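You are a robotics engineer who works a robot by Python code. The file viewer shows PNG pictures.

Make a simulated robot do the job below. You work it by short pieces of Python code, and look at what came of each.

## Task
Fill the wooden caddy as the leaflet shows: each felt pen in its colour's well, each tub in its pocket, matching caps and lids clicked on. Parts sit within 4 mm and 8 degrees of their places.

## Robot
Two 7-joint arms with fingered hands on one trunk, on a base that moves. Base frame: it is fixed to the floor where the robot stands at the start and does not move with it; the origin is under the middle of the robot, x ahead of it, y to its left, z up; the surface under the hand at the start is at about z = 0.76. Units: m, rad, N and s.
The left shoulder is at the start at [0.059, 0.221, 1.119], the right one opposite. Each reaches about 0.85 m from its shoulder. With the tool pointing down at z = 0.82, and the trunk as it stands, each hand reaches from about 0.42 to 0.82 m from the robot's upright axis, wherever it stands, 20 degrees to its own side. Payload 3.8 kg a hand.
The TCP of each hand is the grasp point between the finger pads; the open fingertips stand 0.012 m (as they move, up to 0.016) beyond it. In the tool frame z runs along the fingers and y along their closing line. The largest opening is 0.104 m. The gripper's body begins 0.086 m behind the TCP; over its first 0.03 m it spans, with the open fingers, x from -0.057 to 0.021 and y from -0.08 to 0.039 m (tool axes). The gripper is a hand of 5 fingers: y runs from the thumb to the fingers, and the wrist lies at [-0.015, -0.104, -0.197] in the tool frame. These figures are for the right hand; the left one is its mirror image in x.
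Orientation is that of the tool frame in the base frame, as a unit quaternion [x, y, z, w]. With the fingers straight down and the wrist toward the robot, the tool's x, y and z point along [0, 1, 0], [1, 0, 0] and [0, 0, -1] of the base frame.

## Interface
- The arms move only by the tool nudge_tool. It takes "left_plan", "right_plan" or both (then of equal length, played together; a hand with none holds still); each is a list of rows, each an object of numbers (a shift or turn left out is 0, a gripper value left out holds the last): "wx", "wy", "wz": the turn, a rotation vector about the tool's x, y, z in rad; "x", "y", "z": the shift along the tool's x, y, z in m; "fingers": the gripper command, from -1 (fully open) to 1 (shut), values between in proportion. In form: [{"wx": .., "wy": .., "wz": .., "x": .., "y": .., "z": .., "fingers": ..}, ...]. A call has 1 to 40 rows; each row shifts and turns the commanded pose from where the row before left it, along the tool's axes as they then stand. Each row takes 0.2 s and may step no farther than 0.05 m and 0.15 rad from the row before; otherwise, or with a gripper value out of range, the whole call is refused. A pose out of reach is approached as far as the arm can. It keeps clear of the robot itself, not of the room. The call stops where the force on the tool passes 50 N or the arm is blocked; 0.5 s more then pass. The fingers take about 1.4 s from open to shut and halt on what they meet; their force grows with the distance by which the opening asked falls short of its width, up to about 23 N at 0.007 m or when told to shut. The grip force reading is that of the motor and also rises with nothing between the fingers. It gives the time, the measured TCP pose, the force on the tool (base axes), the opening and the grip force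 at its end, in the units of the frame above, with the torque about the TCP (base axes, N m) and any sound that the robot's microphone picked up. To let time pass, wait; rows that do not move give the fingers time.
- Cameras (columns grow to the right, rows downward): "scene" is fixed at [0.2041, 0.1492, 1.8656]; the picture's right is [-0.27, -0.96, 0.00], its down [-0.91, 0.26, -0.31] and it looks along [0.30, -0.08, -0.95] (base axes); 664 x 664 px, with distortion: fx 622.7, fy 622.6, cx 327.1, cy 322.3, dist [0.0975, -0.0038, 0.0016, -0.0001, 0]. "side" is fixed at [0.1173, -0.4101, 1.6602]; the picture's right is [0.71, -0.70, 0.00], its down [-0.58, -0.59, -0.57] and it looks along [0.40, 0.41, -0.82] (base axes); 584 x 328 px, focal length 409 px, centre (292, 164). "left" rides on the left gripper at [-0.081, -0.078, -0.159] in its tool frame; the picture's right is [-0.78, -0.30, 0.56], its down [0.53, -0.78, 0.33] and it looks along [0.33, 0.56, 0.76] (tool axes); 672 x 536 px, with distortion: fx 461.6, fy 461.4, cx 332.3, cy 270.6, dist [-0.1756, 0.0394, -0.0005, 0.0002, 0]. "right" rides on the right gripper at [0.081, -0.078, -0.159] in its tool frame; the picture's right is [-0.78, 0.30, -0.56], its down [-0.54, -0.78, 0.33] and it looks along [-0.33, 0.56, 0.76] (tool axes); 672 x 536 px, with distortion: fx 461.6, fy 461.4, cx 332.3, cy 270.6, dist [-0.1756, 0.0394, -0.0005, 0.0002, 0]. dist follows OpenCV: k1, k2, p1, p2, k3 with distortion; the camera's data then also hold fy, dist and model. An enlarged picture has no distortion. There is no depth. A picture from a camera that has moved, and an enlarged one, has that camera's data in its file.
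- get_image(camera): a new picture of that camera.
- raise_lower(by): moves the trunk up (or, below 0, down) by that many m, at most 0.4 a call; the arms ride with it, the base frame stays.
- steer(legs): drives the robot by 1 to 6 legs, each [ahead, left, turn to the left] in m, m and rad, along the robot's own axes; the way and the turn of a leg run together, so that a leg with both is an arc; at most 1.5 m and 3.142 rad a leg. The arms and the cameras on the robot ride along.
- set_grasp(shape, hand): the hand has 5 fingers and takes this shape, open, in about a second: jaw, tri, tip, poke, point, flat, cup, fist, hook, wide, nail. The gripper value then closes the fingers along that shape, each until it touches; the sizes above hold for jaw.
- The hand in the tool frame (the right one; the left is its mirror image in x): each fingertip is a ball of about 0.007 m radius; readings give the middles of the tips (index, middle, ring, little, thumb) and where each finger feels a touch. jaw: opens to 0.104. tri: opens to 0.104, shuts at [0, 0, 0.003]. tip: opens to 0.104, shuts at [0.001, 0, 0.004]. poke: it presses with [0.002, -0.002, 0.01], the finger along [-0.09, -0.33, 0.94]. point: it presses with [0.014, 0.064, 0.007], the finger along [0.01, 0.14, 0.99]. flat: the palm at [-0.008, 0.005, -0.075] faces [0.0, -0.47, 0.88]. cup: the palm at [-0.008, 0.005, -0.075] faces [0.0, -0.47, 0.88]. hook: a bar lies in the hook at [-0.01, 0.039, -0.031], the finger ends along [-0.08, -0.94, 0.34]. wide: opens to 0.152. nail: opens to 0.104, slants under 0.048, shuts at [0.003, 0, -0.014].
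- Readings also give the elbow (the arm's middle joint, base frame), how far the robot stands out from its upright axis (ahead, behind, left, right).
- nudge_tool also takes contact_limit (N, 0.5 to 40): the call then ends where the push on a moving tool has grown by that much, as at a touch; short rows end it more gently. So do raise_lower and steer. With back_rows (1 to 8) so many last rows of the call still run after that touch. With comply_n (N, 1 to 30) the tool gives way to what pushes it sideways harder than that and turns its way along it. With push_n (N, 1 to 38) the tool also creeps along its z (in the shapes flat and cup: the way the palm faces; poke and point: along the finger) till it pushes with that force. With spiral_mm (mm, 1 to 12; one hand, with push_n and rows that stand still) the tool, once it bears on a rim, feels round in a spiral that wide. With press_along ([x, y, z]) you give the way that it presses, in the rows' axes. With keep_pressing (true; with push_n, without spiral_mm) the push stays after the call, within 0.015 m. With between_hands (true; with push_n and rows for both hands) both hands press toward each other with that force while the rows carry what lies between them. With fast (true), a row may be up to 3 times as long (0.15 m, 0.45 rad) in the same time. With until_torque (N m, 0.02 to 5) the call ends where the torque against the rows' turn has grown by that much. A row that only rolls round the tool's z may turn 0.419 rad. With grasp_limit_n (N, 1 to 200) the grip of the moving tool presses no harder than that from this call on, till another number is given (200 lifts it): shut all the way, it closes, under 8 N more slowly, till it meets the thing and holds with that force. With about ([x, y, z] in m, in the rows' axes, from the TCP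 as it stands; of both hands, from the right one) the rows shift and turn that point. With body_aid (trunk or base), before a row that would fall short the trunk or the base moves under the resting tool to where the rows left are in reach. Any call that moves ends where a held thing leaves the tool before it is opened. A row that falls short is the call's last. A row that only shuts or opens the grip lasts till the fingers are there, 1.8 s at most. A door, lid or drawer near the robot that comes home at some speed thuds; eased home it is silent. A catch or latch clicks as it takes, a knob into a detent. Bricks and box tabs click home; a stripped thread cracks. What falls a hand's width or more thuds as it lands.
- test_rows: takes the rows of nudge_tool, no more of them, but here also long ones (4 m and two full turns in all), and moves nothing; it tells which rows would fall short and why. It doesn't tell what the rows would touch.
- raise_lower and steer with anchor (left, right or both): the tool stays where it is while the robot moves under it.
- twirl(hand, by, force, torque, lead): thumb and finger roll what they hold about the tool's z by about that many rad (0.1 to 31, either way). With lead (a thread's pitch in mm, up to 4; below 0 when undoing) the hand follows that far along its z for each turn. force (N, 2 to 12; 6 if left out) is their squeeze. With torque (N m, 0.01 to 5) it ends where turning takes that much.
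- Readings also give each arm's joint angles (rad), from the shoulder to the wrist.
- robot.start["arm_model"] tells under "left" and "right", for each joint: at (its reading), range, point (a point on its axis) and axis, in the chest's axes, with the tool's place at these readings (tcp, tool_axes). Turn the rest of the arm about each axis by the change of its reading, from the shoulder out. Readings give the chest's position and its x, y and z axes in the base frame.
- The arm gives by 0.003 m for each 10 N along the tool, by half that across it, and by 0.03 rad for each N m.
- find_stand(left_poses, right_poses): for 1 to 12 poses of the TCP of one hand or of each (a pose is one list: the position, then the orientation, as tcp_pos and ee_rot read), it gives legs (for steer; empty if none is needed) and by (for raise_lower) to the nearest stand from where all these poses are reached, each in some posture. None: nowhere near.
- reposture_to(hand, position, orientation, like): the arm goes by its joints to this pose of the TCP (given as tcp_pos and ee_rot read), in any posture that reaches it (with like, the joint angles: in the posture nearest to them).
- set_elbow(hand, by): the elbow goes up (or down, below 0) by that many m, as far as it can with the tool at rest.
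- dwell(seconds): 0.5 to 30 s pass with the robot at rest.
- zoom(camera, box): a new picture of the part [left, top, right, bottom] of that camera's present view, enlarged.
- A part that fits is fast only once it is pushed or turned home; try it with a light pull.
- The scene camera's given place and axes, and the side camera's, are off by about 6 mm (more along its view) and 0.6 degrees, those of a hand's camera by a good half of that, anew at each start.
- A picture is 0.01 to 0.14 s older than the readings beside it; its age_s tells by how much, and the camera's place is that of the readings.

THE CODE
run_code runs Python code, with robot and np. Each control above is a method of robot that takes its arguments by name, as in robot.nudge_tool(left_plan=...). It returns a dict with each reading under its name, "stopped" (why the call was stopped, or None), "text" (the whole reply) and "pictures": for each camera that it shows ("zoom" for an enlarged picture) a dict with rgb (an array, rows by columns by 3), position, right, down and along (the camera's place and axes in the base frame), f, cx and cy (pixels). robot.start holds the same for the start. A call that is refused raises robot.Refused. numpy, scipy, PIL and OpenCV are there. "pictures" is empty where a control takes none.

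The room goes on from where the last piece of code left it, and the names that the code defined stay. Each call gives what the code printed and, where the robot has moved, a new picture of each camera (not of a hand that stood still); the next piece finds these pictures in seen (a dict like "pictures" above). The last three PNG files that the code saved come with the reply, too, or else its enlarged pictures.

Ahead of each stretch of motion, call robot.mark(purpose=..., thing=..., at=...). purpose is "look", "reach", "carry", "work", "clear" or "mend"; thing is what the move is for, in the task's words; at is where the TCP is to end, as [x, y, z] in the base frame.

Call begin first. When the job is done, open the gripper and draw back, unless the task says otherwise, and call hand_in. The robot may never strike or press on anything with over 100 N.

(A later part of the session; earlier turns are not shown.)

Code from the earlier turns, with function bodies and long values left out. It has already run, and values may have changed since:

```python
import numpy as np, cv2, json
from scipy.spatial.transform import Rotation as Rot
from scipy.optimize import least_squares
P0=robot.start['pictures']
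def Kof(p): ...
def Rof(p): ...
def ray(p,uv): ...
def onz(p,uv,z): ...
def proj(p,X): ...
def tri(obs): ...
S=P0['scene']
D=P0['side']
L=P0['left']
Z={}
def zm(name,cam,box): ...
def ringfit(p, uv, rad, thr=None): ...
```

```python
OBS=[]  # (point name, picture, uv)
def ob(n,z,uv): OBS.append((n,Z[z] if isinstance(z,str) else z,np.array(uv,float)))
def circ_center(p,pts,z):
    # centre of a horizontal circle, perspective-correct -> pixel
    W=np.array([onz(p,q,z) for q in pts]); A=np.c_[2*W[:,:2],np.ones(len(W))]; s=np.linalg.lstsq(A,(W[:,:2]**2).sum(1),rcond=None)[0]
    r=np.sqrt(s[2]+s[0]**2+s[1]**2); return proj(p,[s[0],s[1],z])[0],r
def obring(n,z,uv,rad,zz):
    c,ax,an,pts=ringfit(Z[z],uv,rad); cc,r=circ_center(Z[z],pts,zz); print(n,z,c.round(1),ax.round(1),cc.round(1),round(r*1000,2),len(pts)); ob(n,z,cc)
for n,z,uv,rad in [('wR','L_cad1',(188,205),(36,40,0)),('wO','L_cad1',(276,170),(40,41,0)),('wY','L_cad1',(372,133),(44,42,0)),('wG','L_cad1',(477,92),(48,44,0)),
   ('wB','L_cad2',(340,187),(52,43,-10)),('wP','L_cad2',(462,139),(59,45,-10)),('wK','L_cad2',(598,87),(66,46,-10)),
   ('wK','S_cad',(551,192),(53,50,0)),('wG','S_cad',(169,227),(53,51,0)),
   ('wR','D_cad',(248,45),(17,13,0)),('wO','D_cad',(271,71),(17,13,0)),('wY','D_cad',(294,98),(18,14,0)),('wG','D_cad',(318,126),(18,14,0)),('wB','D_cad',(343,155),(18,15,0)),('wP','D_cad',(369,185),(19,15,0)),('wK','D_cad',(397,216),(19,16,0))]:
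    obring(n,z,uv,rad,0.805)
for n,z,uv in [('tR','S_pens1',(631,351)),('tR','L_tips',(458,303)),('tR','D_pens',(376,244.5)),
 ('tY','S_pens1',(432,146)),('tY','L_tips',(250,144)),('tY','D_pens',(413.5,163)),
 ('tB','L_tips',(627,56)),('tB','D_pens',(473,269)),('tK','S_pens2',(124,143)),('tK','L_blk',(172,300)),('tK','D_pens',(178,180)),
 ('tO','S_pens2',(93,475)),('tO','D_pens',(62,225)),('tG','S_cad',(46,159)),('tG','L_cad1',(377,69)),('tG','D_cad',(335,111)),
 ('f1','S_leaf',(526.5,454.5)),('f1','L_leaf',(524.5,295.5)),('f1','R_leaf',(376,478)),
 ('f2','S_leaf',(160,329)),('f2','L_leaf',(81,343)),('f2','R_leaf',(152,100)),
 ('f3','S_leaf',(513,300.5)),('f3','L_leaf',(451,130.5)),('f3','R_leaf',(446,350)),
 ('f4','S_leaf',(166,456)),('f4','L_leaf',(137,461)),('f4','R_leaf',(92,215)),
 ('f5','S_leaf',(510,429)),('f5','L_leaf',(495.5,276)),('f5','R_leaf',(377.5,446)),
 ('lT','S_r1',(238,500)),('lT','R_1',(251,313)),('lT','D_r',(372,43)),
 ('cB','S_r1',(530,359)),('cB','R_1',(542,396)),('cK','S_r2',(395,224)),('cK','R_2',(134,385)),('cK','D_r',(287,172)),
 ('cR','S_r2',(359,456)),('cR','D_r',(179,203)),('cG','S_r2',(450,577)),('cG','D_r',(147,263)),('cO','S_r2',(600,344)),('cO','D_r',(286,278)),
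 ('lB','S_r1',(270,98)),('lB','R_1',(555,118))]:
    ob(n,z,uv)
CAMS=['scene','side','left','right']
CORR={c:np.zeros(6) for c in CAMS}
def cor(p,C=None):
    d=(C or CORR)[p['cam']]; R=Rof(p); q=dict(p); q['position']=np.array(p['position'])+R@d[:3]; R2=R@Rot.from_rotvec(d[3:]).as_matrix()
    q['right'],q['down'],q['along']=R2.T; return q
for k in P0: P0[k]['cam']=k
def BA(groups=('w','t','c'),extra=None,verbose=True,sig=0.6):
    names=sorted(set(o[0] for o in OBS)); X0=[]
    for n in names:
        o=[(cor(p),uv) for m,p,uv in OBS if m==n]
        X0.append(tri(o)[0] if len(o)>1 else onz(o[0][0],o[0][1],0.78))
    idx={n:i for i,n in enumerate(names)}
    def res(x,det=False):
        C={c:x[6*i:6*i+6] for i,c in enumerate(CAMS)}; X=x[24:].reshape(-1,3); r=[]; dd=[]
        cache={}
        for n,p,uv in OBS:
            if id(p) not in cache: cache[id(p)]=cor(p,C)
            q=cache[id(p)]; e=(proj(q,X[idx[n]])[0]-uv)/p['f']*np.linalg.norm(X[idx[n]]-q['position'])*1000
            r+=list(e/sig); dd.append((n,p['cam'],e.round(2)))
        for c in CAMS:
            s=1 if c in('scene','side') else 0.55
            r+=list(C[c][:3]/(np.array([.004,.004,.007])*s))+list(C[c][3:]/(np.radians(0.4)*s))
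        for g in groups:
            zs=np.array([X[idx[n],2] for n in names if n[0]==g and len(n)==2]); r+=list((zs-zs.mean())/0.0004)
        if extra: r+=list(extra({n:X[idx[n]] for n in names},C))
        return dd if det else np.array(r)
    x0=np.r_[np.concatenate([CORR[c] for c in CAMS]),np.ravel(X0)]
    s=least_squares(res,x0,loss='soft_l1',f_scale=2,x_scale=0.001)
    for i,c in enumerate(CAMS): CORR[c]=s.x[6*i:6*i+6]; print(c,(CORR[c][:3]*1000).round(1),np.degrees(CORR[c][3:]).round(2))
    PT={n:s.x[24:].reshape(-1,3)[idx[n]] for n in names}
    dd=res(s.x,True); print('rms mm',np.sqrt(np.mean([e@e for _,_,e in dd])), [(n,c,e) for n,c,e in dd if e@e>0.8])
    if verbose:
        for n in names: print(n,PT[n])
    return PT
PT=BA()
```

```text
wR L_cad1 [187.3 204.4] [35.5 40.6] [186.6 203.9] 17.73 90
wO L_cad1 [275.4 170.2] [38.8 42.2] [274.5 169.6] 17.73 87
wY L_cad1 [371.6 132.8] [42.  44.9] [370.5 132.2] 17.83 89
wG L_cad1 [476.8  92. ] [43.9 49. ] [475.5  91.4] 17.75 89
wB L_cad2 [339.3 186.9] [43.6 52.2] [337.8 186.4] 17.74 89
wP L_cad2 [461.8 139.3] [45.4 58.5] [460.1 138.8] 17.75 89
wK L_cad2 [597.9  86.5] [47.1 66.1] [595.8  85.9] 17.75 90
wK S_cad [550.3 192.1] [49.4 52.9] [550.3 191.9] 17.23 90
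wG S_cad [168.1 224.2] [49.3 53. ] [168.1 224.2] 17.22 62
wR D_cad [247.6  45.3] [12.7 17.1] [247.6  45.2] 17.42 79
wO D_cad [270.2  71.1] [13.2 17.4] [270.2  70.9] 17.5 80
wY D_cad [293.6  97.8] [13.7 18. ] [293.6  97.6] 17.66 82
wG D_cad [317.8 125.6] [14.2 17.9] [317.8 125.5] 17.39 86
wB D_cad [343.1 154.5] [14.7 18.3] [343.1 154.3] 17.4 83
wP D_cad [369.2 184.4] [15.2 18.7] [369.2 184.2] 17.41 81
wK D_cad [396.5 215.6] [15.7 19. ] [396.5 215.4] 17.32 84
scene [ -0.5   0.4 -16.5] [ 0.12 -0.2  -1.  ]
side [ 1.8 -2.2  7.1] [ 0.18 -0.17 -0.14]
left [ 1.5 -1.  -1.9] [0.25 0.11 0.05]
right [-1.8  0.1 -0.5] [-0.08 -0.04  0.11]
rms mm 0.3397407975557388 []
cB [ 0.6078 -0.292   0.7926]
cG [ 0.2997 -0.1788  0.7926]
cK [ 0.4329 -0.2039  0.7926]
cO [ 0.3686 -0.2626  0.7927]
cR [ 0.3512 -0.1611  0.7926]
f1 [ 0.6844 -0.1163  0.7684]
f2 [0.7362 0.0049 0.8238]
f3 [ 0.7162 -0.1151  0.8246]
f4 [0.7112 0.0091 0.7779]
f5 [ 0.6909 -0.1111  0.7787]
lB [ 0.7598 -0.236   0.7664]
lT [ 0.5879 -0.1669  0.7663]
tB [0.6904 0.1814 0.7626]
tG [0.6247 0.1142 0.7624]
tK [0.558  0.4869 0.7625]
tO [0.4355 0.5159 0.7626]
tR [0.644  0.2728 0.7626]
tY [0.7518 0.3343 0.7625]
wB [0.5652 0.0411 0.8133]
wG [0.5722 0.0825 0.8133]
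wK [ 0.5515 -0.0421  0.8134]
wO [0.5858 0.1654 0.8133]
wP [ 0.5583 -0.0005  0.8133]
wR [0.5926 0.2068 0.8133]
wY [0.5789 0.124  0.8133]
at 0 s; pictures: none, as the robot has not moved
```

```python
def cz(n): return cor(Z[n])
zt=0.7625
pen={}
for n,z,tail,tip,sh in [('R','S_pens1',(324,444),(631,351),(563,369)),('Y','S_pens1',(132,104),(432,146),(363,136)),('P','S_pens1',(338,232),(29,308),(97,290)),('K','S_pens2',(447,150),(124,143),(193,145)),('G','S_cad',(402,105),(46,159),(125,146)),('B','L_tips',(342,221),(627,56),(560,93))]:
    a,b,c=[onz(cz(z),q,zt) for q in (tail,tip,sh)]; pen[n]=(a,b); d=b-a
    print(n,a,b,'len',np.linalg.norm(d).round(4),'barrel',np.linalg.norm(c-a).round(4),'dir',np.degrees(np.arctan2(d[1],d[0])).round(1))
a=onz(cz('D_pens'),(99,310),zt); b=PT['tO']; pen['O']=(a,b); d=b-a; print('O',a,b,np.linalg.norm(d),np.degrees(np.arctan2(d[1],d[0])))
print('O dir', onz(cz('S_pens2'),(410,490),zt)-b)
print('pen dia',np.linalg.norm(onz(cz('S_pens2'),(300,127),zt)-onz(cz('S_pens2'),(300,168),zt)), 'neck', np.linalg.norm(onz(cz('S_pens2'),(185,128),zt)-onz(cz('S_pens2'),(185,161),zt)))
print('cap dia',np.linalg.norm(onz(cz('S_r2'),(336,456),0.792)-onz(cz('S_r2'),(382,456),0.792)))
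print('well mouth',np.linalg.norm(onz(cz('S_cad'),(518,192),0.8133)-onz(cz('S_cad'),(583,192),0.8133)),np.linalg.norm(onz(cz('S_cad'),(524,196),0.809)-onz(cz('S_cad'),(574,196),0.809)))
u=(PT['wK']-PT['wR']); u[2]=0; u/=np.linalg.norm(u); v=np.array([-u[1],u[0],0]); O=PT['wG'].copy(); O[2]=0
def cad(X): X=np.array(X)-O; return np.array([X@u,X@v,X[2]])
print('u,v',u,v)
print('rear right top',cad(onz(cz('S_cad'),(605,131),0.8133)),'front right top',cad(onz(cz('S_cad'),(620,247),0.8133)),'rear left', cad(onz(cz('L_cad1'),(139,178),0.8133)))
X,e=tri([(cz('S_cad'),(641,521)),(cz('D_cad'),(316,305))]); print('deck FR',cad(X),e)
X,e=tri([(cz('L_cad1'),(238,473)),(cz('D_cad'),(153,100))]); print('deck FL',cad(X),e)
print('green',cad(pen['G'][0]),cad(pen['G'][1]))
print('leaflet bottom',cad(onz(cz('L_tips'),(338,94),0.757)),cad(onz(cz('L_leaf'),(559,302),0.757)))
X,e=tri([(cor(S),(148,111)),(cor(L),(146,77))]);print('leaf top L',X,cad(X),e)
X,e=tri([(cor(S),(406,92)),(cor(D),(439,77))]);print('leaf top R',X,cad(X),e)
for n,uv in dict(tblFL=(51,487),tblFR=(558,438),tblBL=(66,180),tblBR=(502,148)).items():
    X=onz(cor(S),uv,0.755); print(n,X,cad(X))
print('capY',tri([(cor(S),(265,444)),(cz('D_cad'),(61,183))]),'capP',tri([(cor(S),(351.5,424)),(cz('D_cad'),(160,285))]))
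for zz in (0.2,0.3,0.4): print('base front',zz,onz(cor(S),(430,494),zz),onz(cor(S),(305,540),zz),onz(cor(S),(285,585),zz))
print('legs',onz(cor(S),(450,460),0),onz(cor(S),(480,458),0),onz(cor(S),(100,490),0.4),onz(cor(S),(92,660),0.4),onz(cor(S),(40,270),0.4))
```

```text
R [0.6359 0.3978 0.7625] [0.6438 0.2726 0.7625] len 0.1254 barrel 0.0977 dir -86.4
Y [0.8016 0.4505 0.7625] [0.752  0.3343 0.7625] len 0.1264 barrel 0.0974 dir -113.1
P [0.7241 0.3777 0.7625] [0.7228 0.5032 0.7625] len 0.1255 barrel 0.098 dir 90.6
K [0.5241 0.3677 0.7625] [0.5581 0.487  0.7625] len 0.1241 barrel 0.0975 dir 74.1
G [ 0.6125 -0.0104  0.7625] [0.6242 0.1142 0.7625] len 0.1252 barrel 0.0975 dir 84.6
B [0.6978 0.3058 0.7625] [0.6898 0.181  0.7625] len 0.1251 barrel 0.0978 dir -93.7
O [0.3977 0.3951 0.7625] [0.4355 0.5159 0.7626] 0.1265951765214294 72.61990494591731
O dir [-0.0349 -0.1126 -0.0001]
pen dia 0.016146397624093867 neck 0.013019270710806293
cap dia 0.017142472951578867
well mouth 0.02143003839353507 0.0165445245014195
u,v [-0.1628 -0.9867  0.    ] [ 0.9867 -0.1628  0.    ]
rear right top [0.147  0.0198 0.8133] front right top [ 0.1469 -0.021   0.8133] rear left [-0.1454  0.0196  0.8133]
deck FR [ 0.1465 -0.1044  0.7829] [1.6, 1.6]
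deck FL [-0.1486 -0.1032  0.7755] [0.5, 0.5]
green [0.0851 0.0549 0.7625] [-0.0397  0.0461  0.7625]
leaflet bottom [-0.2368  0.1426  0.757 ] [0.188 0.142 0.757]
leaf top L [0.8954 0.2648 1.0217] [-0.2324  0.2892  1.0217] [0.0, 0.0]
leaf top R [ 0.8279 -0.1487  1.0232] [0.1865 0.29   1.0232] [1.0, 1.0]
tblFL [0.3939 0.5857 0.755 ] [-0.4674 -0.2578  0.755 ]
tblFR [ 0.2503 -0.2871  0.755 ] [ 0.4171 -0.2574  0.755 ]
tblBL [0.9878 0.4867 0.755 ] [-0.4665  0.3443  0.755 ]
tblBR [ 0.8393 -0.3935  0.755 ] [0.4262 0.3411 0.755 ]
capY (array([0.3629, 0.2165, 0.7896]), [0.6, 0.6]) capP (array([0.3584, 0.0629, 0.7914]), [0.0, 0.0])
base front 0.2 [ 0.2217 -0.1334  0.2   ] [0.1954 0.2057 0.2   ] [0.1092 0.2775 0.2   ]
base front 0.3 [ 0.2203 -0.1164  0.3   ] [0.1956 0.2024 0.3   ] [0.1145 0.27   0.3   ]
base front 0.4 [ 0.219  -0.0995  0.4   ] [0.1958 0.1992 0.4   ] [0.1199 0.2624 0.4   ]
legs [ 0.3009 -0.2537  0.    ] [ 0.285  -0.3405  0.    ] [0.4197 0.6199 0.4   ] [0.0918 0.6742 0.4   ] [0.9941 0.6891 0.4   ]
at 0 s; pictures: none, as the robot has not moved
```

```python
zm('S_floor','scene',[0,400,264,664]); zm('S_floor2','scene',[270,400,534,664]); zm('D_floor','side',[0,60,300,328]);
```

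```text
at 0 s; pictures: 029_zoom.png, 030_zoom.png, 031_zoom.png
```

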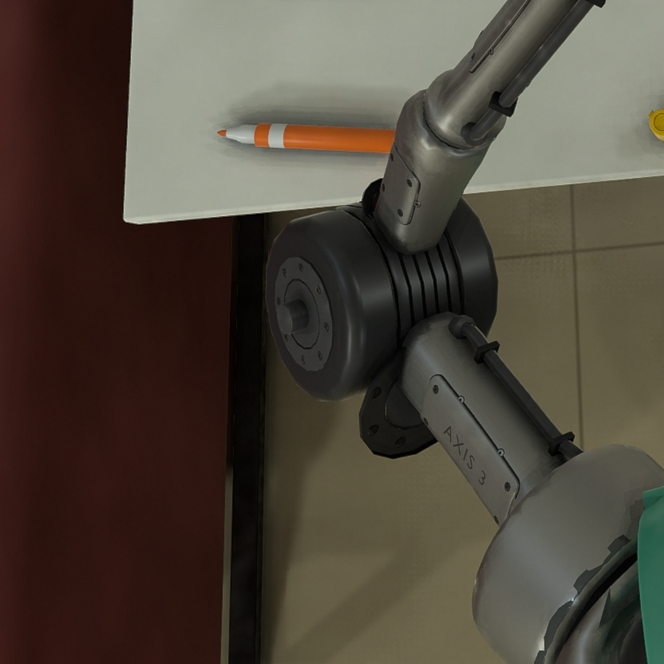

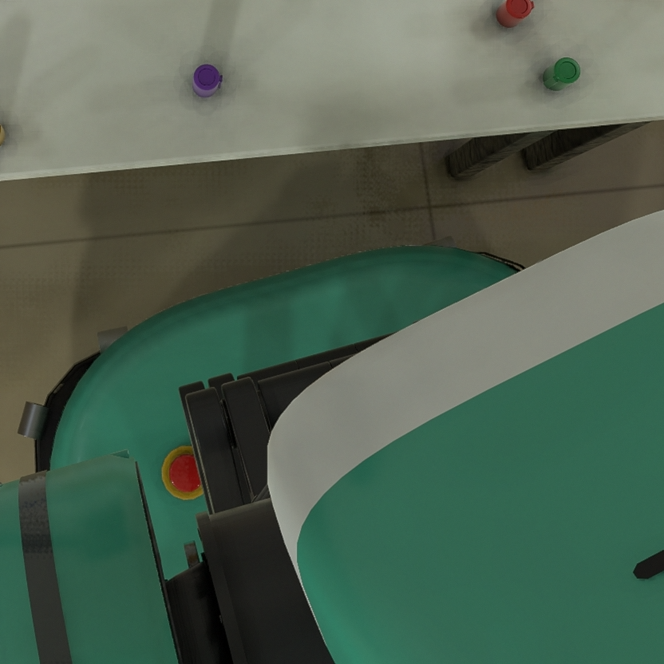

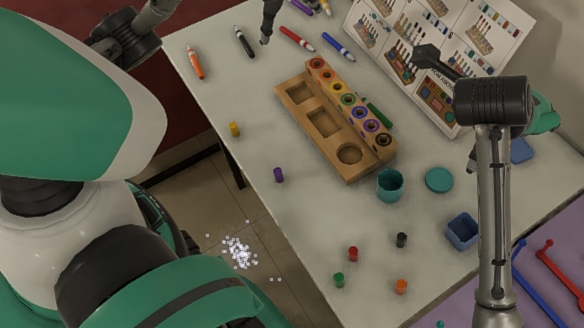

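```python
AM=robot.start['arm_model']
def rodr(a,t):
    K=np.array([[0,-a[2],a[1]],[a[2],0,-a[0]],[-a[1],a[0],0]]); return np.eye(3)+np.sin(t)*K+(1-np.cos(t))*K@K
ARM={}
for h in ('left','right'):
    m=AM[h]; ax=np.array(m['axis']); ax/=np.linalg.norm(ax,axis=1)[:,None]
    T=np.array(m['tool_axes']).T; uu,ss,vv=np.linalg.svd(T)
    ARM[h]=dict(at=np.array(m['at']),rng=np.array(m['range']),pt=np.array(m['point']),ax=ax,tcp=np.array(m['tcp']),T=uu@vv)
def chest_of(r):
    A=np.array(r['chest axes']).T; uu,ss,vv=np.linalg.svd(A); return np.array(r['chest position']),uu@vv
def fk(h,q,ch):
    a=ARM[h]; R=ch[1].copy(); t=ch[0].copy(); pts=[];axs=[]
    for i in range(7):
        p=R@a['pt'][i]+t; w=R@a['ax'][i]; pts.append(p); axs.append(w)
        Q=rodr(w,q[i]-a['at'][i]); R=Q@R; t=Q@(t-p)+p
    return R@a['tcp']+t,R@a['T'],np.array(pts),np.array(axs)
CH0=chest_of(robot.start)
for h in ARM:
    p,R,pts,_=fk(h,np.array(robot.start[h+'_joint angles']),CH0); print(p,robot.start[h+'_tcp_pos'],pts[3],robot.start[h+'_elbow'],pts[5], R.T@(pts[5]-p), R.T@_[6])
def ik(h,p,R,ch,q0,it=60,mid=0.0):
    a=ARM[h]; q=np.array(q0,float); lo,hi=a['rng'].T
    for k in range(it):
        P,Rm,pts,axs=fk(h,q,ch); e=np.r_[p-P,0.3*Rot.from_matrix(R@Rm.T).as_rotvec()]
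        if np.linalg.norm(e)<1e-4 and (mid==0 or k>it-10): break
        J=np.r_[np.cross(axs,P-pts).T,0.3*axs.T]
        free=np.ones(7,bool)
        for _ in range(3):
            Jf=J*free; Ji=Jf.T@np.linalg.inv(Jf@Jf.T+1e-4*np.eye(6)); dq=Ji@e
            if mid and k<it-12:
                s=(q-(lo+hi)/2)/((hi-lo)/2); g=-s**5; dq+=(np.eye(7)-Ji@Jf)@(g*free)*mid
            bad=((q+dq>hi)&(q>hi-1e-6))|((q+dq<lo)&(q<lo+1e-6))
            if not (bad&free).any(): break
            free&=~bad
        n=np.abs(dq).max(); 
        if n>0.4: dq*=0.4/n
        q=np.clip(q+dq,lo,hi)
    P,Rm,pts,axs=fk(h,q,ch); e=np.r_[p-P,0.3*Rot.from_matrix(R@Rm.T).as_rotvec()]
    return q,np.linalg.norm(e),min((q-lo).min(),(hi-q).min()),pts
RD=np.array([[0,1,0],[1,0,0],[0,0,-1.]]).T
def Rz(d): return Rot.from_euler('z',d,degrees=True).as_matrix()
def Rx(d): return Rot.from_euler('x',d,degrees=True).as_matrix()
def Ry(d): return Rot.from_euler('y',d,degrees=True).as_matrix()
def quat(R): return [float(x) for x in Rot.from_matrix(R).as_quat()]
def pose(p,R): return [float(x) for x in p]+quat(R)
for nm,p in dict(lid=(0.90,0.445,0.765),yel=(0.777,0.39,0.766),tub=(0.86,0.34,0.79)).items():
    print(nm,robot.find_stand(left_poses=[pose(p,Rz(0)@RD)])['text'])
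print(robot.find_stand(left_poses=[pose((0.363,0.216,0.79),RD)])['text'])
print(robot.find_stand(right_poses=[pose((0.30,-0.18,0.79),RD)])['text'])
```

```text
[0.501  0.1529 1.0323] [0.5006, 0.1516, 1.0317] [0.2809 0.3664 0.9942] [0.2821, 0.3655, 0.9917] [0.3967 0.1676 1.2297] [ 0.015  -0.1045 -0.1972] [-0.     -0.6018 -0.7986]
[ 0.5335 -0.2686  1.0696] [0.5344, -0.2671, 1.0694] [ 0.2272 -0.4569  1.0732] [0.2299, -0.4559, 1.0753] [ 0.4292 -0.2833  1.2668] [-0.015  -0.1043 -0.1973] [0.     0.6018 0.7986]
lid legs: [[0.225, 0.075, 0.0]]
by: -0.1
yel legs: [[0.15, 0.075, 0.0]]
by: -0.1
tub legs: [[0.225, 0.075, 0.0]]
by: -0.1
legs: []
by: 0.1
legs: []
by: 0.1
at 0 s; pictures: scene, side
```

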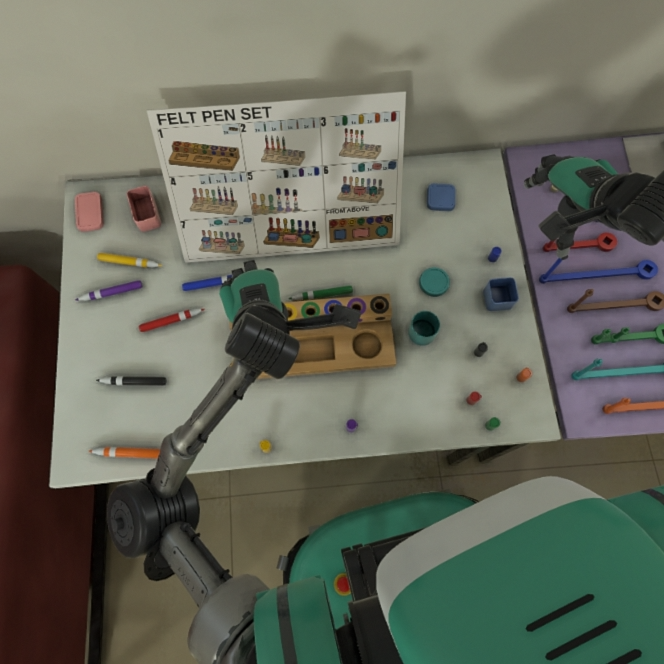

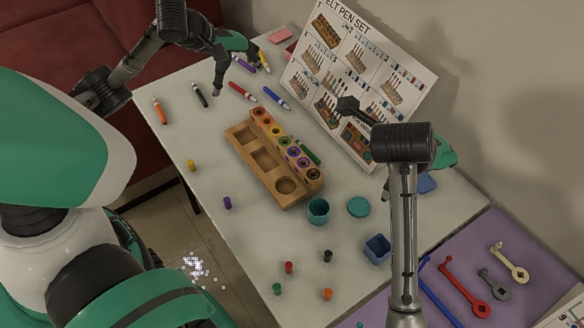

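```python
ZT=0.7545
UP=np.array([0,0,1.])
HD=np.degrees(np.arctan2(v[1],v[0])); print(HD)
def hv(d): return np.array([np.cos(np.radians(d)),np.sin(np.radians(d)),0])
def pen_R(h,d,n,beta):
    # d: pen axis tail->tip ; n: approach direction (perp. to d); beta: lean of the fingers toward the tail
    b=np.radians(beta); z=n*np.cos(b)-d*np.sin(b); x=(d*np.cos(b)+n*np.sin(b))*(1 if h=='right' else -1)
    return np.array([x,np.cross(z,x),z]).T
def chest_at(st,ch=CH0):
    R=Rz(st[2]); return R@ch[0]+np.array([st[0],st[1],0]),R@ch[1]
rs=np.random.RandomState(0)
def swivels(h,p,R,ch,n=36):
    # all postures by a sweep of seeds; returns best margin solution
    best=None
    for q0 in SEEDS:
        q,e,m,pts=ik(h,np.array(p),R,ch,q0,it=45,mid=0.15)
        if e<1e-3:
            if best is None or m>best[1]: best=(q,m,pts)
    return best
SEEDS=[np.array([0.8,0.7,-0.6,1.4,0.8,-1.2,0.6]),np.array([0.6,0.5,-0.5,1.4,-0.8,-1.0,0.0]),np.array([0.6,0.5,-0.5,1.4,0.0,1.0,0.0])]
HAND=dict(R='left',Y='left',B='left',O='right',G='right',P='right',K='right')
def pen_pick(n,s=0.08,beta=12):
    a,b=pen[n]; d=(b-a); d[2]=0; d/=np.linalg.norm(d); R=pen_R(HAND[n],d,-UP,beta); return a+d*s-R[:,2]*0.004,R
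def pen_place(n,hd,s=0.08,beta=12,dz=0):
    R=pen_R(HAND[n],UP,hv(hd),beta); p=PT['w'+n].copy(); p[2]=0.772+s+dz; return p-R[:,2]*0.004,R
import time
t=time.time()
for st in [(0.1,0.2,0),(0.12,0.2,-9),(0.15,0.2,0),(0.12,0.25,10),(0.15,0.15,10)]:
    ch=chest_at(st); out=[]
    for n in 'ROYGBPK':
        h=HAND[n]; a=swivels(h,*pen_pick(n),ch); b=swivels(h,*pen_place(n,HD+(10 if h=='right' else -10)),ch)
        out.append(n+':'+('--' if a is None else '%.2f(%.2f)'%(a[1],a[0][3]))+'/'+('--' if b is None else '%.2f'%b[1]))
    print(st,' '.join(out))
print(time.time()-t)
```

```text
-9.37035396115138
(0.1, 0.2, 0) R:0.47(1.80)/0.37 O:--/0.26 Y:0.92(1.30)/0.27 G:0.45(1.89)/0.39 B:0.57(1.45)/0.09 P:--/0.31 K:--/0.25
(0.12, 0.2, -9) R:0.44(2.01)/0.42 O:--/0.24 Y:0.93(1.59)/0.30 G:0.44(1.82)/0.37 B:0.47(1.70)/0.17 P:--/0.36 K:--/0.29
(0.15, 0.2, 0) R:0.43(1.98)/0.39 O:--/0.28 Y:0.92(1.57)/0.26 G:0.42(2.07)/0.39 B:0.47(1.66)/0.12 P:--/0.21 K:--/0.15
(0.12, 0.25, 10) R:0.44(1.62)/0.28 O:--/0.37 Y:0.61(1.14)/0.11 G:0.36(2.16)/0.25 B:0.32(1.19)/-- P:0.00(0.45)/0.13 K:0.07(1.25)/0.09
(0.15, 0.15, 10) R:0.49(1.89)/0.41 O:--/0.22 Y:0.91(1.37)/0.31 G:0.39(2.13)/0.36 B:0.56(1.59)/0.19 P:--/0.21 K:--/0.13
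1.7123806476593018
at 0 s; pictures: none, as the robot has not moved
```

```python
def pen_R(sg,d,n,beta):
    b=np.radians(beta); z=n*np.cos(b)-d*np.sin(b); x=(d*np.cos(b)+n*np.sin(b))*sg
    return np.array([x,np.cross(z,x),z]).T
SG=dict(R=-1,Y=-1,B=-1,O=1,G=1,P=1,K=1)
HAND=dict(R='left',Y='left',B='left',O='left',G='right',P='left',K='left')
def pen_pick(n,s=0.075,beta=12):
    a,b=pen[n]; d=(b-a); d[2]=0; d/=np.linalg.norm(d); R=pen_R(SG[n],d,-UP,beta); return a+d*s-R[:,2]*0.004,R
def pen_place(n,hd,s=0.075,beta=12,dz=0):
    R=pen_R(SG[n],UP,hv(hd),beta); p=PT['w'+n].copy(); p[2]=0.772+s+dz; return p-R[:,2]*0.004,R
SEEDS=[np.array([0.8,0.7,-0.6,1.4,0.8,-1.2,0.6]),np.array([0.6,0.5,-0.5,1.4,-0.8,-1.0,0.0]),np.array([0.6,1.2,-1.2,1.6,0.8,-1.0,-1.0]),np.array([0.6,0.5,-0.5,1.4,0.0,1.0,0.0])]
CAP={n:PT['c'+n].copy() for n in 'ROGBK'}; CAP['Y']=np.array([0.3635,0.2165,0.7925]); CAP['P']=np.array([0.3585,0.063,0.7925])
def f(a): return '--' if a is None else '%.2f'%a[1]
for st in [(0,0,0),(0.05,0.08,0),(0.05,0.08,-9),(0.08,0.1,-9),(0.1,0.1,-15),(0.08,0.15,-20)]:
    ch=chest_at(st); out=[]
    for n in 'ROYGBPK':
        h=HAND[n]; a=swivels(h,*pen_pick(n),ch); b=swivels(h,*pen_place(n,HD),ch)
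        out.append(n+':'+f(a)+'/'+f(b))
    print(st,' '.join(out))
    for n in 'ROGBKYP':
        for h in (['right'] if n not in 'YP' else ['left','right']):
            print('    cap',n,h,[f(swivels(h,CAP[n]-[0,0,0.01],Rz(hd)@RD,ch)) for hd in (-90,-60,-30,0,30,60,90)])
```

```text
(0, 0, 0) R:0.88/0.45 O:0.79/0.66 Y:--/0.40 G:0.27/-- B:0.89/0.32 P:--/0.57 K:1.10/0.60
    cap R right ['0.01', '0.19', '0.03', '--', '0.01', '0.15', '0.33']
    cap O right ['0.10', '0.12', '0.01', '0.02', '0.13', '0.31', '0.50']
    cap G right ['0.05', '0.02', '--', '--', '--', '0.01', '0.17']
    cap B right ['0.24', '0.39', '0.64', '0.91', '1.07', '0.88', '0.61']
    cap K right ['0.11', '0.21', '0.23', '0.19', '0.28', '0.46', '0.67']
    cap Y left ['0.42', '0.23', '0.07', '--', '0.01', '0.15', '0.06']
    cap Y right ['--', '--', '--', '0.15', '0.33', '0.43', '0.47']
    cap P left ['0.36', '0.19', '0.09', '0.11', '0.24', '0.09', '--']
    cap P right ['--', '--', '0.12', '0.30', '0.32', '0.37', '0.52']
(0.05, 0.08, 0) R:0.71/0.42 O:0.47/0.46 Y:0.85/0.34 G:0.43/0.11 B:0.75/0.22 P:0.96/0.52 K:0.77/0.58
    cap R right ['0.10', '--', '--', '--', '--', '0.08', '0.25']
    cap O right ['0.12', '--', '--', '0.00', '0.15', '0.34', '0.50']
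    cap G right ['--', '--', '--', '--', '--', '--', '0.13']
    cap B right ['0.27', '0.41', '0.74', '0.79', '0.99', '0.96', '0.55']
    cap K right ['0.12', '0.16', '0.06', '0.08', '0.21', '0.39', '0.58']
    cap Y left ['0.20', '0.03', '--', '--', '--', '0.14', '0.07']
    cap Y right ['--', '--', '0.00', '0.17', '0.39', '0.43', '0.55']
    cap P left ['0.28', '0.14', '0.10', '0.18', '0.20', '0.00', '0.12']
    cap P right ['0.13', '0.04', '0.25', '0.09', '0.03', '0.09', '0.24']
(0.05, 0.08, -9) R:0.68/0.45 O:0.43/0.35 Y:1.09/0.38 G:0.41/0.03 B:0.72/0.27 P:1.15/0.41 K:0.69/0.47
    cap R right ['0.09', '0.05', '--', '--', '0.01', '0.17', '0.35']
    cap O right ['0.17', '0.07', '0.01', '0.07', '0.22', '0.41', '0.59']
    cap G right ['0.05', '--', '--', '--', '--', '0.06', '0.22']
    cap B right ['0.27', '0.43', '0.73', '0.93', '1.14', '0.97', '0.38']
    cap K right ['0.10', '0.27', '0.17', '0.18', '0.30', '0.50', '0.70']
    cap Y left ['0.09', '--', '--', '--', '--', '0.04', '0.16']
    cap Y right ['--', '--', '0.00', '0.21', '0.45', '0.54', '0.57']
    cap P left ['0.17', '0.03', '0.00', '0.10', '0.20', '0.00', '0.23']
    cap P right ['--', '0.02', '0.25', '0.18', '0.13', '0.20', '0.36']
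(0.08, 0.1, -9) R:0.56/0.43 O:0.31/0.26 Y:1.14/0.36 G:0.44/0.10 B:0.65/0.23 P:1.12/0.37 K:0.54/0.44
    cap R right ['0.11', '--', '--', '--', '--', '0.12', '0.28']
    cap O right ['0.14', '0.00', '--', '0.04', '0.20', '0.38', '0.55']
    cap G right ['--', '--', '--', '--', '--', '0.03', '0.17']
    cap B right ['0.26', '0.42', '0.76', '0.84', '1.04', '0.96', '0.52']
    cap K right ['0.13', '0.18', '0.08', '0.11', '0.24', '0.43', '0.63']
    cap Y left ['0.00', '--', '--', '--', '--', '0.03', '0.18']
    cap Y right ['--', '--', '0.01', '0.22', '0.40', '0.40', '0.53']
    cap P left ['0.12', '0.00', '0.00', '0.12', '0.18', '0.00', '0.26']
    cap P right ['--', '0.07', '0.22', '0.07', '0.02', '0.08', '0.24']
(0.1, 0.1, -15) R:0.41/0.32 O:0.28/0.15 Y:0.98/0.38 G:0.42/0.07 B:0.63/0.26 P:0.96/0.26 K:0.45/0.33
    cap R right ['0.12', '--', '--', '--', '--', '0.13', '0.29']
    cap O right ['0.15', '0.01', '--', '0.04', '0.20', '0.39', '0.56']
    cap G right ['--', '--', '--', '--', '--', '0.03', '0.18']
    cap B right ['0.24', '0.41', '0.73', '0.85', '1.06', '0.97', '0.52']
    cap K right ['0.12', '0.19', '0.09', '0.12', '0.25', '0.44', '0.64']
    cap Y left ['--', '--', '--', '--', '--', '--', '0.07']
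    cap Y right ['--', '--', '0.01', '0.25', '0.41', '0.42', '0.55']
    cap P left ['0.00', '--', '--', '0.05', '0.20', '0.00', '0.29']
    cap P right ['--', '0.09', '0.23', '0.08', '0.03', '0.10', '0.25']
(0.08, 0.15, -20) R:0.43/0.41 O:0.17/0.17 Y:0.96/0.33 G:0.42/0.12 B:0.59/0.20 P:0.89/0.35 K:0.37/0.44
    cap R right ['0.16', '0.06', '--', '0.01', '0.15', '0.33', '0.51']
    cap O right ['0.22', '0.18', '0.15', '0.25', '0.43', '0.64', '0.63']
    cap G right ['0.05', '--', '--', '--', '0.06', '0.24', '0.39']
    cap B right ['0.31', '0.51', '0.82', '1.07', '0.93', '0.51', '--']
    cap K right ['0.15', '0.33', '0.26', '0.31', '0.47', '0.68', '0.70']
    cap Y left ['--', '--', '--', '--', '--', '0.04', '0.18']
    cap Y right ['--', '--', '0.09', '0.27', '0.36', '0.40', '0.56']
    cap P left ['0.09', '0.00', '0.04', '0.17', '0.10', '--', '0.26']
    cap P right ['--', '0.13', '0.19', '0.07', '0.06', '0.17', '0.35']
at 0 s; pictures: none, as the robot has not moved
```

```python
from scipy.interpolate import CubicSpline, PchipInterpolator
from scipy.spatial.transform import RotationSpline, Slerp
ST=dict(robot.start)
def cur(h): return np.array(ST[h+'_tcp_pos']),Rot.from_quat(ST[h+'_ee_rot']).as_matrix()
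def rows_of(p0,R0,poses,fing=None):
    rows=[]; p,R=p0,R0
    for i,(p1,R1) in enumerate(poses):
        d=R.T@(np.array(p1)-p); w=Rot.from_matrix(R.T@R1).as_rotvec()
        r=dict(x=float(d[0]),y=float(d[1]),z=float(d[2]),wx=float(w[0]),wy=float(w[1]),wz=float(w[2]))
        if fing is not None and fing[i] is not None: r['fingers']=float(np.clip(fing[i],-1,1))
        rows.append(r); p,R=np.array(p1),R1
    return rows
def tst(h,poses):
    r=robot.test_rows(**{h+'_plan':rows_of(*cur(h),poses)}); return r['text']
print(tst('left',[pen_pick('Y')]))
print(tst('left',[pen_pick('P')]))
print(tst('left',[((0.86,0.34,0.79),RD)]))
print(tst('left',[pen_pick('R'),pen_place('R',HD)]))
print(tst('left',[pen_pick('O'),pen_place('O',HD)]))
for hd in (0,30,60,90): print(hd,tst('right',[(CAP['G']-[0,0,.01],Rz(hd)@RD)]))
```

```text
left hand would fall short: row 1 (row 1: the arm is stretched; short by 0.033 m and 0.035 rad; the last pose is in reach with the trunk moved by -0.15 m; with body_aid the robot looks for a place from which the rows are in reach)
left fingertips at the last pose, as now bent (base frame): [[0.824, 0.355, 0.763], [0.832, 0.37, 0.766], [0.839, 0.384, 0.773], [0.84, 0.395, 0.795], [0.719, 0.406, 0.766]]
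left hand would fall short: row 1 (row 1: the arm is stretched; short by 0.031 m and 0.017 rad; the last pose is in reach with the trunk moved by -0.15 m; with body_aid the robot looks for a place from which the rows are in reach)
left fingertips at the last pose, as now bent (base frame): [[0.782, 0.449, 0.766], [0.783, 0.466, 0.762], [0.784, 0.483, 0.762], [0.781, 0.502, 0.777], [0.665, 0.454, 0.766]]
left hand would fall short: row 1 (row 1: the arm is stretched; short by 0.111 m and 0.0 rad; no clear posture reaches the last pose from here; it does with the base 0.1 m ahead and 0.0 to the left and the trunk moved by -0.15; with body_aid the robot looks for a place from which the rows are in reach)
left fingertips at the last pose, as now bent (base frame): [[0.919, 0.335, 0.788], [0.92, 0.352, 0.787], [0.921, 0.369, 0.791], [0.918, 0.384, 0.81], [0.802, 0.341, 0.789]]
every row is in reach
left fingertips at the last pose, as now bent (base frame): [[0.603, 0.265, 0.854], [0.601, 0.267, 0.837], [0.594, 0.269, 0.821], [0.572, 0.27, 0.811], [0.582, 0.15, 0.848]]
every row is in reach
left fingertips at the last pose, as now bent (base frame): [[0.575, 0.11, 0.842], [0.579, 0.108, 0.858], [0.579, 0.107, 0.876], [0.564, 0.113, 0.894], [0.594, 0.225, 0.848]]
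0 right hand would fall short: row 1 (row 1: joint 4 at its end (1 is at the shoulder); short by 0.187 m and 0.0 rad; the last pose is in reach with the trunk moved by 0.1 m; with body_aid the robot looks for a place from which the rows are in reach)
right fingertips at the last pose, as now bent (base frame): [[0.357, -0.174, 0.779], [0.358, -0.191, 0.778], [0.358, -0.208, 0.782], [0.356, -0.223, 0.801], [0.24, -0.179, 0.78]]
30 right hand would fall short: row 1 (row 1: joint 4 at its end (1 is at the shoulder); short by 0.165 m and 0.227 rad; the last pose is in reach with the trunk moved by 0.05 m; with body_aid the robot looks for a place from which the rows are in reach)
right fingertips at the last pose, as now bent (base frame): [[0.346, -0.145, 0.779], [0.356, -0.16, 0.778], [0.364, -0.174, 0.782], [0.37, -0.188, 0.801], [0.248, -0.209, 0.78]]
60 every row is in reach
right fingertips at the last pose, as now bent (base frame): [[0.323, -0.126, 0.779], [0.338, -0.134, 0.778], [0.353, -0.142, 0.782], [0.365, -0.152, 0.801], [0.27, -0.231, 0.78]]
90 every row is in reach
right fingertips at the last pose, as now bent (base frame): [[0.293, -0.121, 0.779], [0.31, -0.12, 0.778], [0.327, -0.12, 0.782], [0.342, -0.122, 0.801], [0.299, -0.238, 0.78]]
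at 0 s; pictures: scene, side
```

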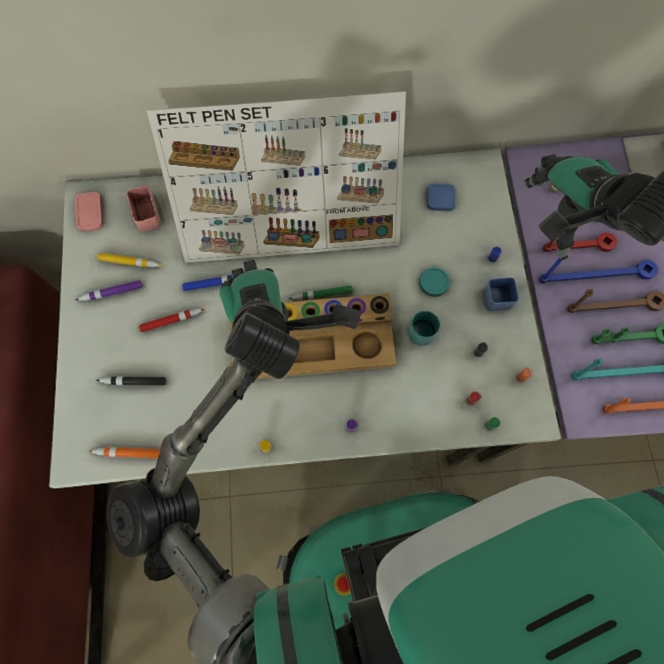

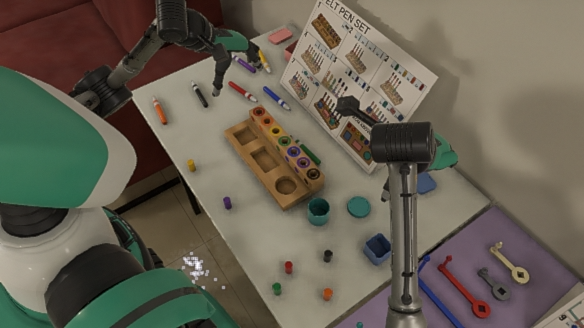

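```python
def wrist_ok(h,p,R,ch):
    w=np.array(p)+R@np.array([0.015*(1 if h=='left' else -1),-0.1044,-0.1972]); s=ch[1]@ARM[h]['pt'][1]+ch[0]; return np.linalg.norm(w-s)
SEEDS2=SEEDS[:1]+SEEDS[2:3]
def mg(h,p,R,ch):
    b=-1
    for q0 in SEEDS2:
        q,e,m,pts=ik(h,np.array(p),R,ch,q0,it=35,mid=0.15)
        if e<1e-3: b=max(b,m)
    return b
t=time.time(); out=[]
for x in (0.0,0.03,0.06):
  for y in (0.08,0.13,0.18):
    for hd in (0,-10,-20):
      for dz in (0,0.05):
        ch=chest_at((x,y,hd),(CH0[0]+[-0.2*dz,0,dz],CH0[1])); m={}
        for n in 'YPO': m[n]=mg('left',*pen_pick(n),ch)
        if min(m.values())<0.1: continue
        for n in 'BKO': m[n+'pl']=mg('left',*pen_place(n,HD),ch)
        m['Gpl']=mg('right',*pen_place('G',HD+20),ch)
        for n in 'GR': m['c'+n]=mg('right',CAP[n]-[0,0,.01],Rz(50)@RD,ch)
        for n in 'YP': m['c'+n]=mg('right',CAP[n]-[0,0,.01],Rz(40)@RD,ch)
        m['cRpl']=mg('right',(0.593,0.207,0.93),Rz(20)@RD,ch)
        out.append((min(m.values()),(x,y,hd,dz),{k:round(float(a),2) for k,a in m.items()}))
out.sort(key=lambda a:-a[0])
for o in out[:12]: print(o)
print(time.time()-t)
```

```text
(np.float64(0.16801333914346195), (0.06, 0.13, -20, 0), {'Y': 1.08, 'P': 1.02, 'O': 0.26, 'Bpl': 0.2, 'Kpl': 0.42, 'Opl': 0.22, 'Gpl': 0.24, 'cG': 0.18, 'cR': 0.29, 'cY': 0.46, 'cP': 0.17, 'cRpl': 0.21})
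(np.float64(0.16165337614114872), (0.0, 0.13, -10, 0), {'Y': 0.77, 'P': 0.96, 'O': 0.41, 'Bpl': 0.16, 'Kpl': 0.71, 'Opl': 0.51, 'Gpl': 0.25, 'cG': 0.23, 'cR': 0.35, 'cY': 0.52, 'cP': 0.23, 'cRpl': 0.32})
(np.float64(0.14820514250955696), (0.03, 0.18, -20, 0), {'Y': 1.13, 'P': 1.07, 'O': 0.19, 'Bpl': 0.15, 'Kpl': 0.62, 'Opl': 0.32, 'Gpl': 0.26, 'cG': 0.37, 'cR': 0.48, 'cY': 0.44, 'cP': 0.23, 'cRpl': 0.29})
(np.float64(0.14665375117569074), (0.03, 0.13, -20, 0), {'Y': 1.2, 'P': 1.16, 'O': 0.31, 'Bpl': 0.2, 'Kpl': 0.49, 'Opl': 0.3, 'Gpl': 0.2, 'cG': 0.26, 'cR': 0.38, 'cY': 0.49, 'cP': 0.26, 'cRpl': 0.15})
(np.float64(0.14578543437137004), (0.0, 0.08, -10, 0), {'Y': 0.69, 'P': 0.81, 'O': 0.54, 'Bpl': 0.22, 'Kpl': 0.59, 'Opl': 0.5, 'Gpl': 0.18, 'cG': 0.15, 'cR': 0.28, 'cY': 0.46, 'cP': 0.29, 'cRpl': 0.17})
(np.float64(0.13800234783094467), (0.03, 0.13, -10, 0), {'Y': 1.03, 'P': 1.16, 'O': 0.34, 'Bpl': 0.18, 'Kpl': 0.62, 'Opl': 0.41, 'Gpl': 0.28, 'cG': 0.16, 'cR': 0.26, 'cY': 0.44, 'cP': 0.14, 'cRpl': 0.37})
(np.float64(0.13604658490438526), (0.0, 0.18, -20, 0), {'Y': 1.08, 'P': 1.23, 'O': 0.26, 'Bpl': 0.14, 'Kpl': 0.69, 'Opl': 0.41, 'Gpl': 0.23, 'cG': 0.46, 'cR': 0.57, 'cY': 0.53, 'cP': 0.33, 'cRpl': 0.21})
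(np.float64(0.13183401276503803), (0.0, 0.18, -10, 0.05), {'Y': 0.47, 'P': 0.86, 'O': 0.44, 'Bpl': 0.13, 'Kpl': 0.68, 'Opl': 0.7, 'Gpl': 0.31, 'cG': 0.47, 'cR': 0.57, 'cY': 0.52, 'cP': 0.32, 'cRpl': 0.44})
(np.float64(0.1310195448504352), (0.06, 0.18, -20, 0), {'Y': 1.05, 'P': 0.93, 'O': 0.13, 'Bpl': 0.16, 'Kpl': 0.56, 'Opl': 0.24, 'Gpl': 0.29, 'cG': 0.3, 'cR': 0.39, 'cY': 0.35, 'cP': 0.13, 'cRpl': 0.34})
(np.float64(0.11241600874691371), (0.03, 0.13, 0, 0.05), {'Y': 0.16, 'P': 0.69, 'O': 0.53, 'Bpl': 0.11, 'Kpl': 0.67, 'Opl': 0.7, 'Gpl': 0.15, 'cG': 0.21, 'cR': 0.29, 'cY': 0.44, 'cP': 0.15, 'cRpl': 0.58})
(np.float64(0.10526383397242478), (0.0, 0.13, -10, 0.05), {'Y': 0.41, 'P': 0.73, 'O': 0.54, 'Bpl': 0.11, 'Kpl': 0.83, 'Opl': 0.67, 'Gpl': 0.27, 'cG': 0.36, 'cR': 0.47, 'cY': 0.62, 'cP': 0.36, 'cRpl': 0.3})
(np.float64(0.09438770278007264), (0.03, 0.18, -10, 0), {'Y': 1.05, 'P': 1.2, 'O': 0.23, 'Bpl': 0.09, 'Kpl': 0.74, 'Opl': 0.44, 'Gpl': 0.33, 'cG': 0.28, 'cR': 0.36, 'cY': 0.32, 'cP': 0.1, 'cRpl': 0.51})
6.48965048789978
at 0 s; pictures: none, as the robot has not moved
```

```python
LOG=[]
def upd(r,show=True):
    for k,val in r.items():
        if k not in('pictures',): ST[k]=val
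    for k,p in (r.get('pictures') or {}).items(): p['cam']=k
    LOG.append({k:val for k,val in r.items() if k!='pictures'})
    return r
def rep(h,r=None):
    r=r or ST
    print('t',r['time_s'],'stop',r.get('stopped'),h,'p',r[h+'_tcp_pos'],'F',r[h+'_wrist_force'],'T',r[h+'_torque'],'w',r[h+'_width'],'g',r[h+'_gripper_force'],'q',r[h+'_joint angles'],'el',r[h+'_elbow'])
    known=('time_s','left_','right_','trunk travel','robot x','stands out','chest ')
    for ln in r['text'].split('\n'):
        if not ln.startswith(known) or 'touch' in ln or 'mean' in ln: print('   >',ln)
p,R=pen_pick('R')
robot.mark(purpose='reach',thing='red felt pen',at=[float(x) for x in p])
r=upd(robot.steer(legs=[[0.015,0.15,-0.23]])); print(r['text'])
r=upd(robot.set_grasp(shape='tri',hand='left')); print(r['text'])
```

```text
time_s: 2.0
left_tcp_pos: [0.5549, 0.1807, 1.0326]
left_ee_rot: [0.782, 0.623, 0.0, 0.001]
left_wrist_force: [0.6, -0.1, 0.1]
left_torque: [-0.04, -0.03, -0.01]
left_width: 0.1036
left_gripper_force: 0.1
left_shape: jaw
left_fingertips: [[-0.006, 0.0576, 0.003], [0.011, 0.0592, 0.0034], [0.0277, 0.0604, 0.0], [0.043, 0.0559, -0.0185], [-0.0005, -0.0585, 0.0022]]
left_joint angles: [1.126, 0.569, -0.508, 2.108, 0.717, -2.007, 0.766]
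left_elbow: [0.3865, 0.4405, 0.9951]
right_tcp_pos: [0.4919, -0.236, 1.0688]
right_ee_rot: [0.783, 0.622, 0.001, -0.001]
right_wrist_force: [0.1, -0.4, -0.3]
right_torque: [-0.02, -0.01, 0.0]
right_width: 0.1038
right_gripper_force: 0.1
right_shape: jaw
right_fingertips: [[0.0062, 0.0586, 0.0034], [-0.0113, 0.0583, 0.0043], [-0.0286, 0.0587, -0.0002], [-0.0433, 0.0563, -0.0191], [0.0003, -0.0583, 0.0019]]
right_joint angles: [1.333, 0.995, -0.623, 1.929, 1.096, -1.714, 0.641]
right_elbow: [0.1518, -0.3502, 1.0746]
trunk travel left (down, up): [-0.2, 0.256]
robot x, y, heading: [0.0301, 0.1428, -0.226]
stands out: [0.61, 0.345, 0.44, 0.537]
chest position: [0.0509, 0.139, 1.1257]
chest axes: [[0.9602, -0.2198, -0.1721], [0.2233, 0.9748, 0.0007], [0.1676, -0.0391, 0.9851]]
time_s: 2.9
left_tcp_pos: [0.5547, 0.1813, 1.0307]
left_ee_rot: [0.782, 0.623, 0.0, 0.001]
left_wrist_force: [-0.3, -0.1, 0.3]
left_torque: [-0.01, 0.02, 0.04]
left_width: 0.102
left_gripper_force: 0.0
left_shape: tri
left_fingertips: [[-0.008, 0.058, 0.0028], [0.0089, 0.059, 0.0044], [0.0251, -0.0068, -0.0504], [0.0368, -0.0089, -0.0559], [-0.0005, -0.0585, 0.0022]]
left_joint angles: [1.126, 0.569, -0.51, 2.108, 0.717, -2.009, 0.766]
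left_elbow: [0.3865, 0.4405, 0.9951]
right_tcp_pos: [0.492, -0.2368, 1.0683]
right_ee_rot: [0.783, 0.622, 0.0, -0.001]
right_wrist_force: [0.2, -0.6, 0.1]
right_torque: [0.01, 0.0, 0.01]
right_width: 0.1038
right_gripper_force: 0.1
right_shape: jaw
right_fingertips: [[0.0062, 0.0586, 0.0034], [-0.0113, 0.0583, 0.0043], [-0.0286, 0.0587, -0.0002], [-0.0433, 0.0563, -0.0191], [0.0003, -0.0583, 0.0019]]
right_joint angles: [1.333, 0.995, -0.623, 1.929, 1.096, -1.714, 0.641]
right_elbow: [0.1518, -0.3502, 1.0746]
trunk travel left (down, up): [-0.2, 0.256]
robot x, y, heading: [0.0301, 0.1427, -0.226]
stands out: [0.61, 0.345, 0.441, 0.536]
chest position: [0.0507, 0.1399, 1.1269]
chest axes: [[0.9602, -0.2199, -0.1721], [0.2232, 0.9748, 0.0], [0.1678, -0.0384, 0.9851]]
at 3 s; pictures: scene, right, left, side
```

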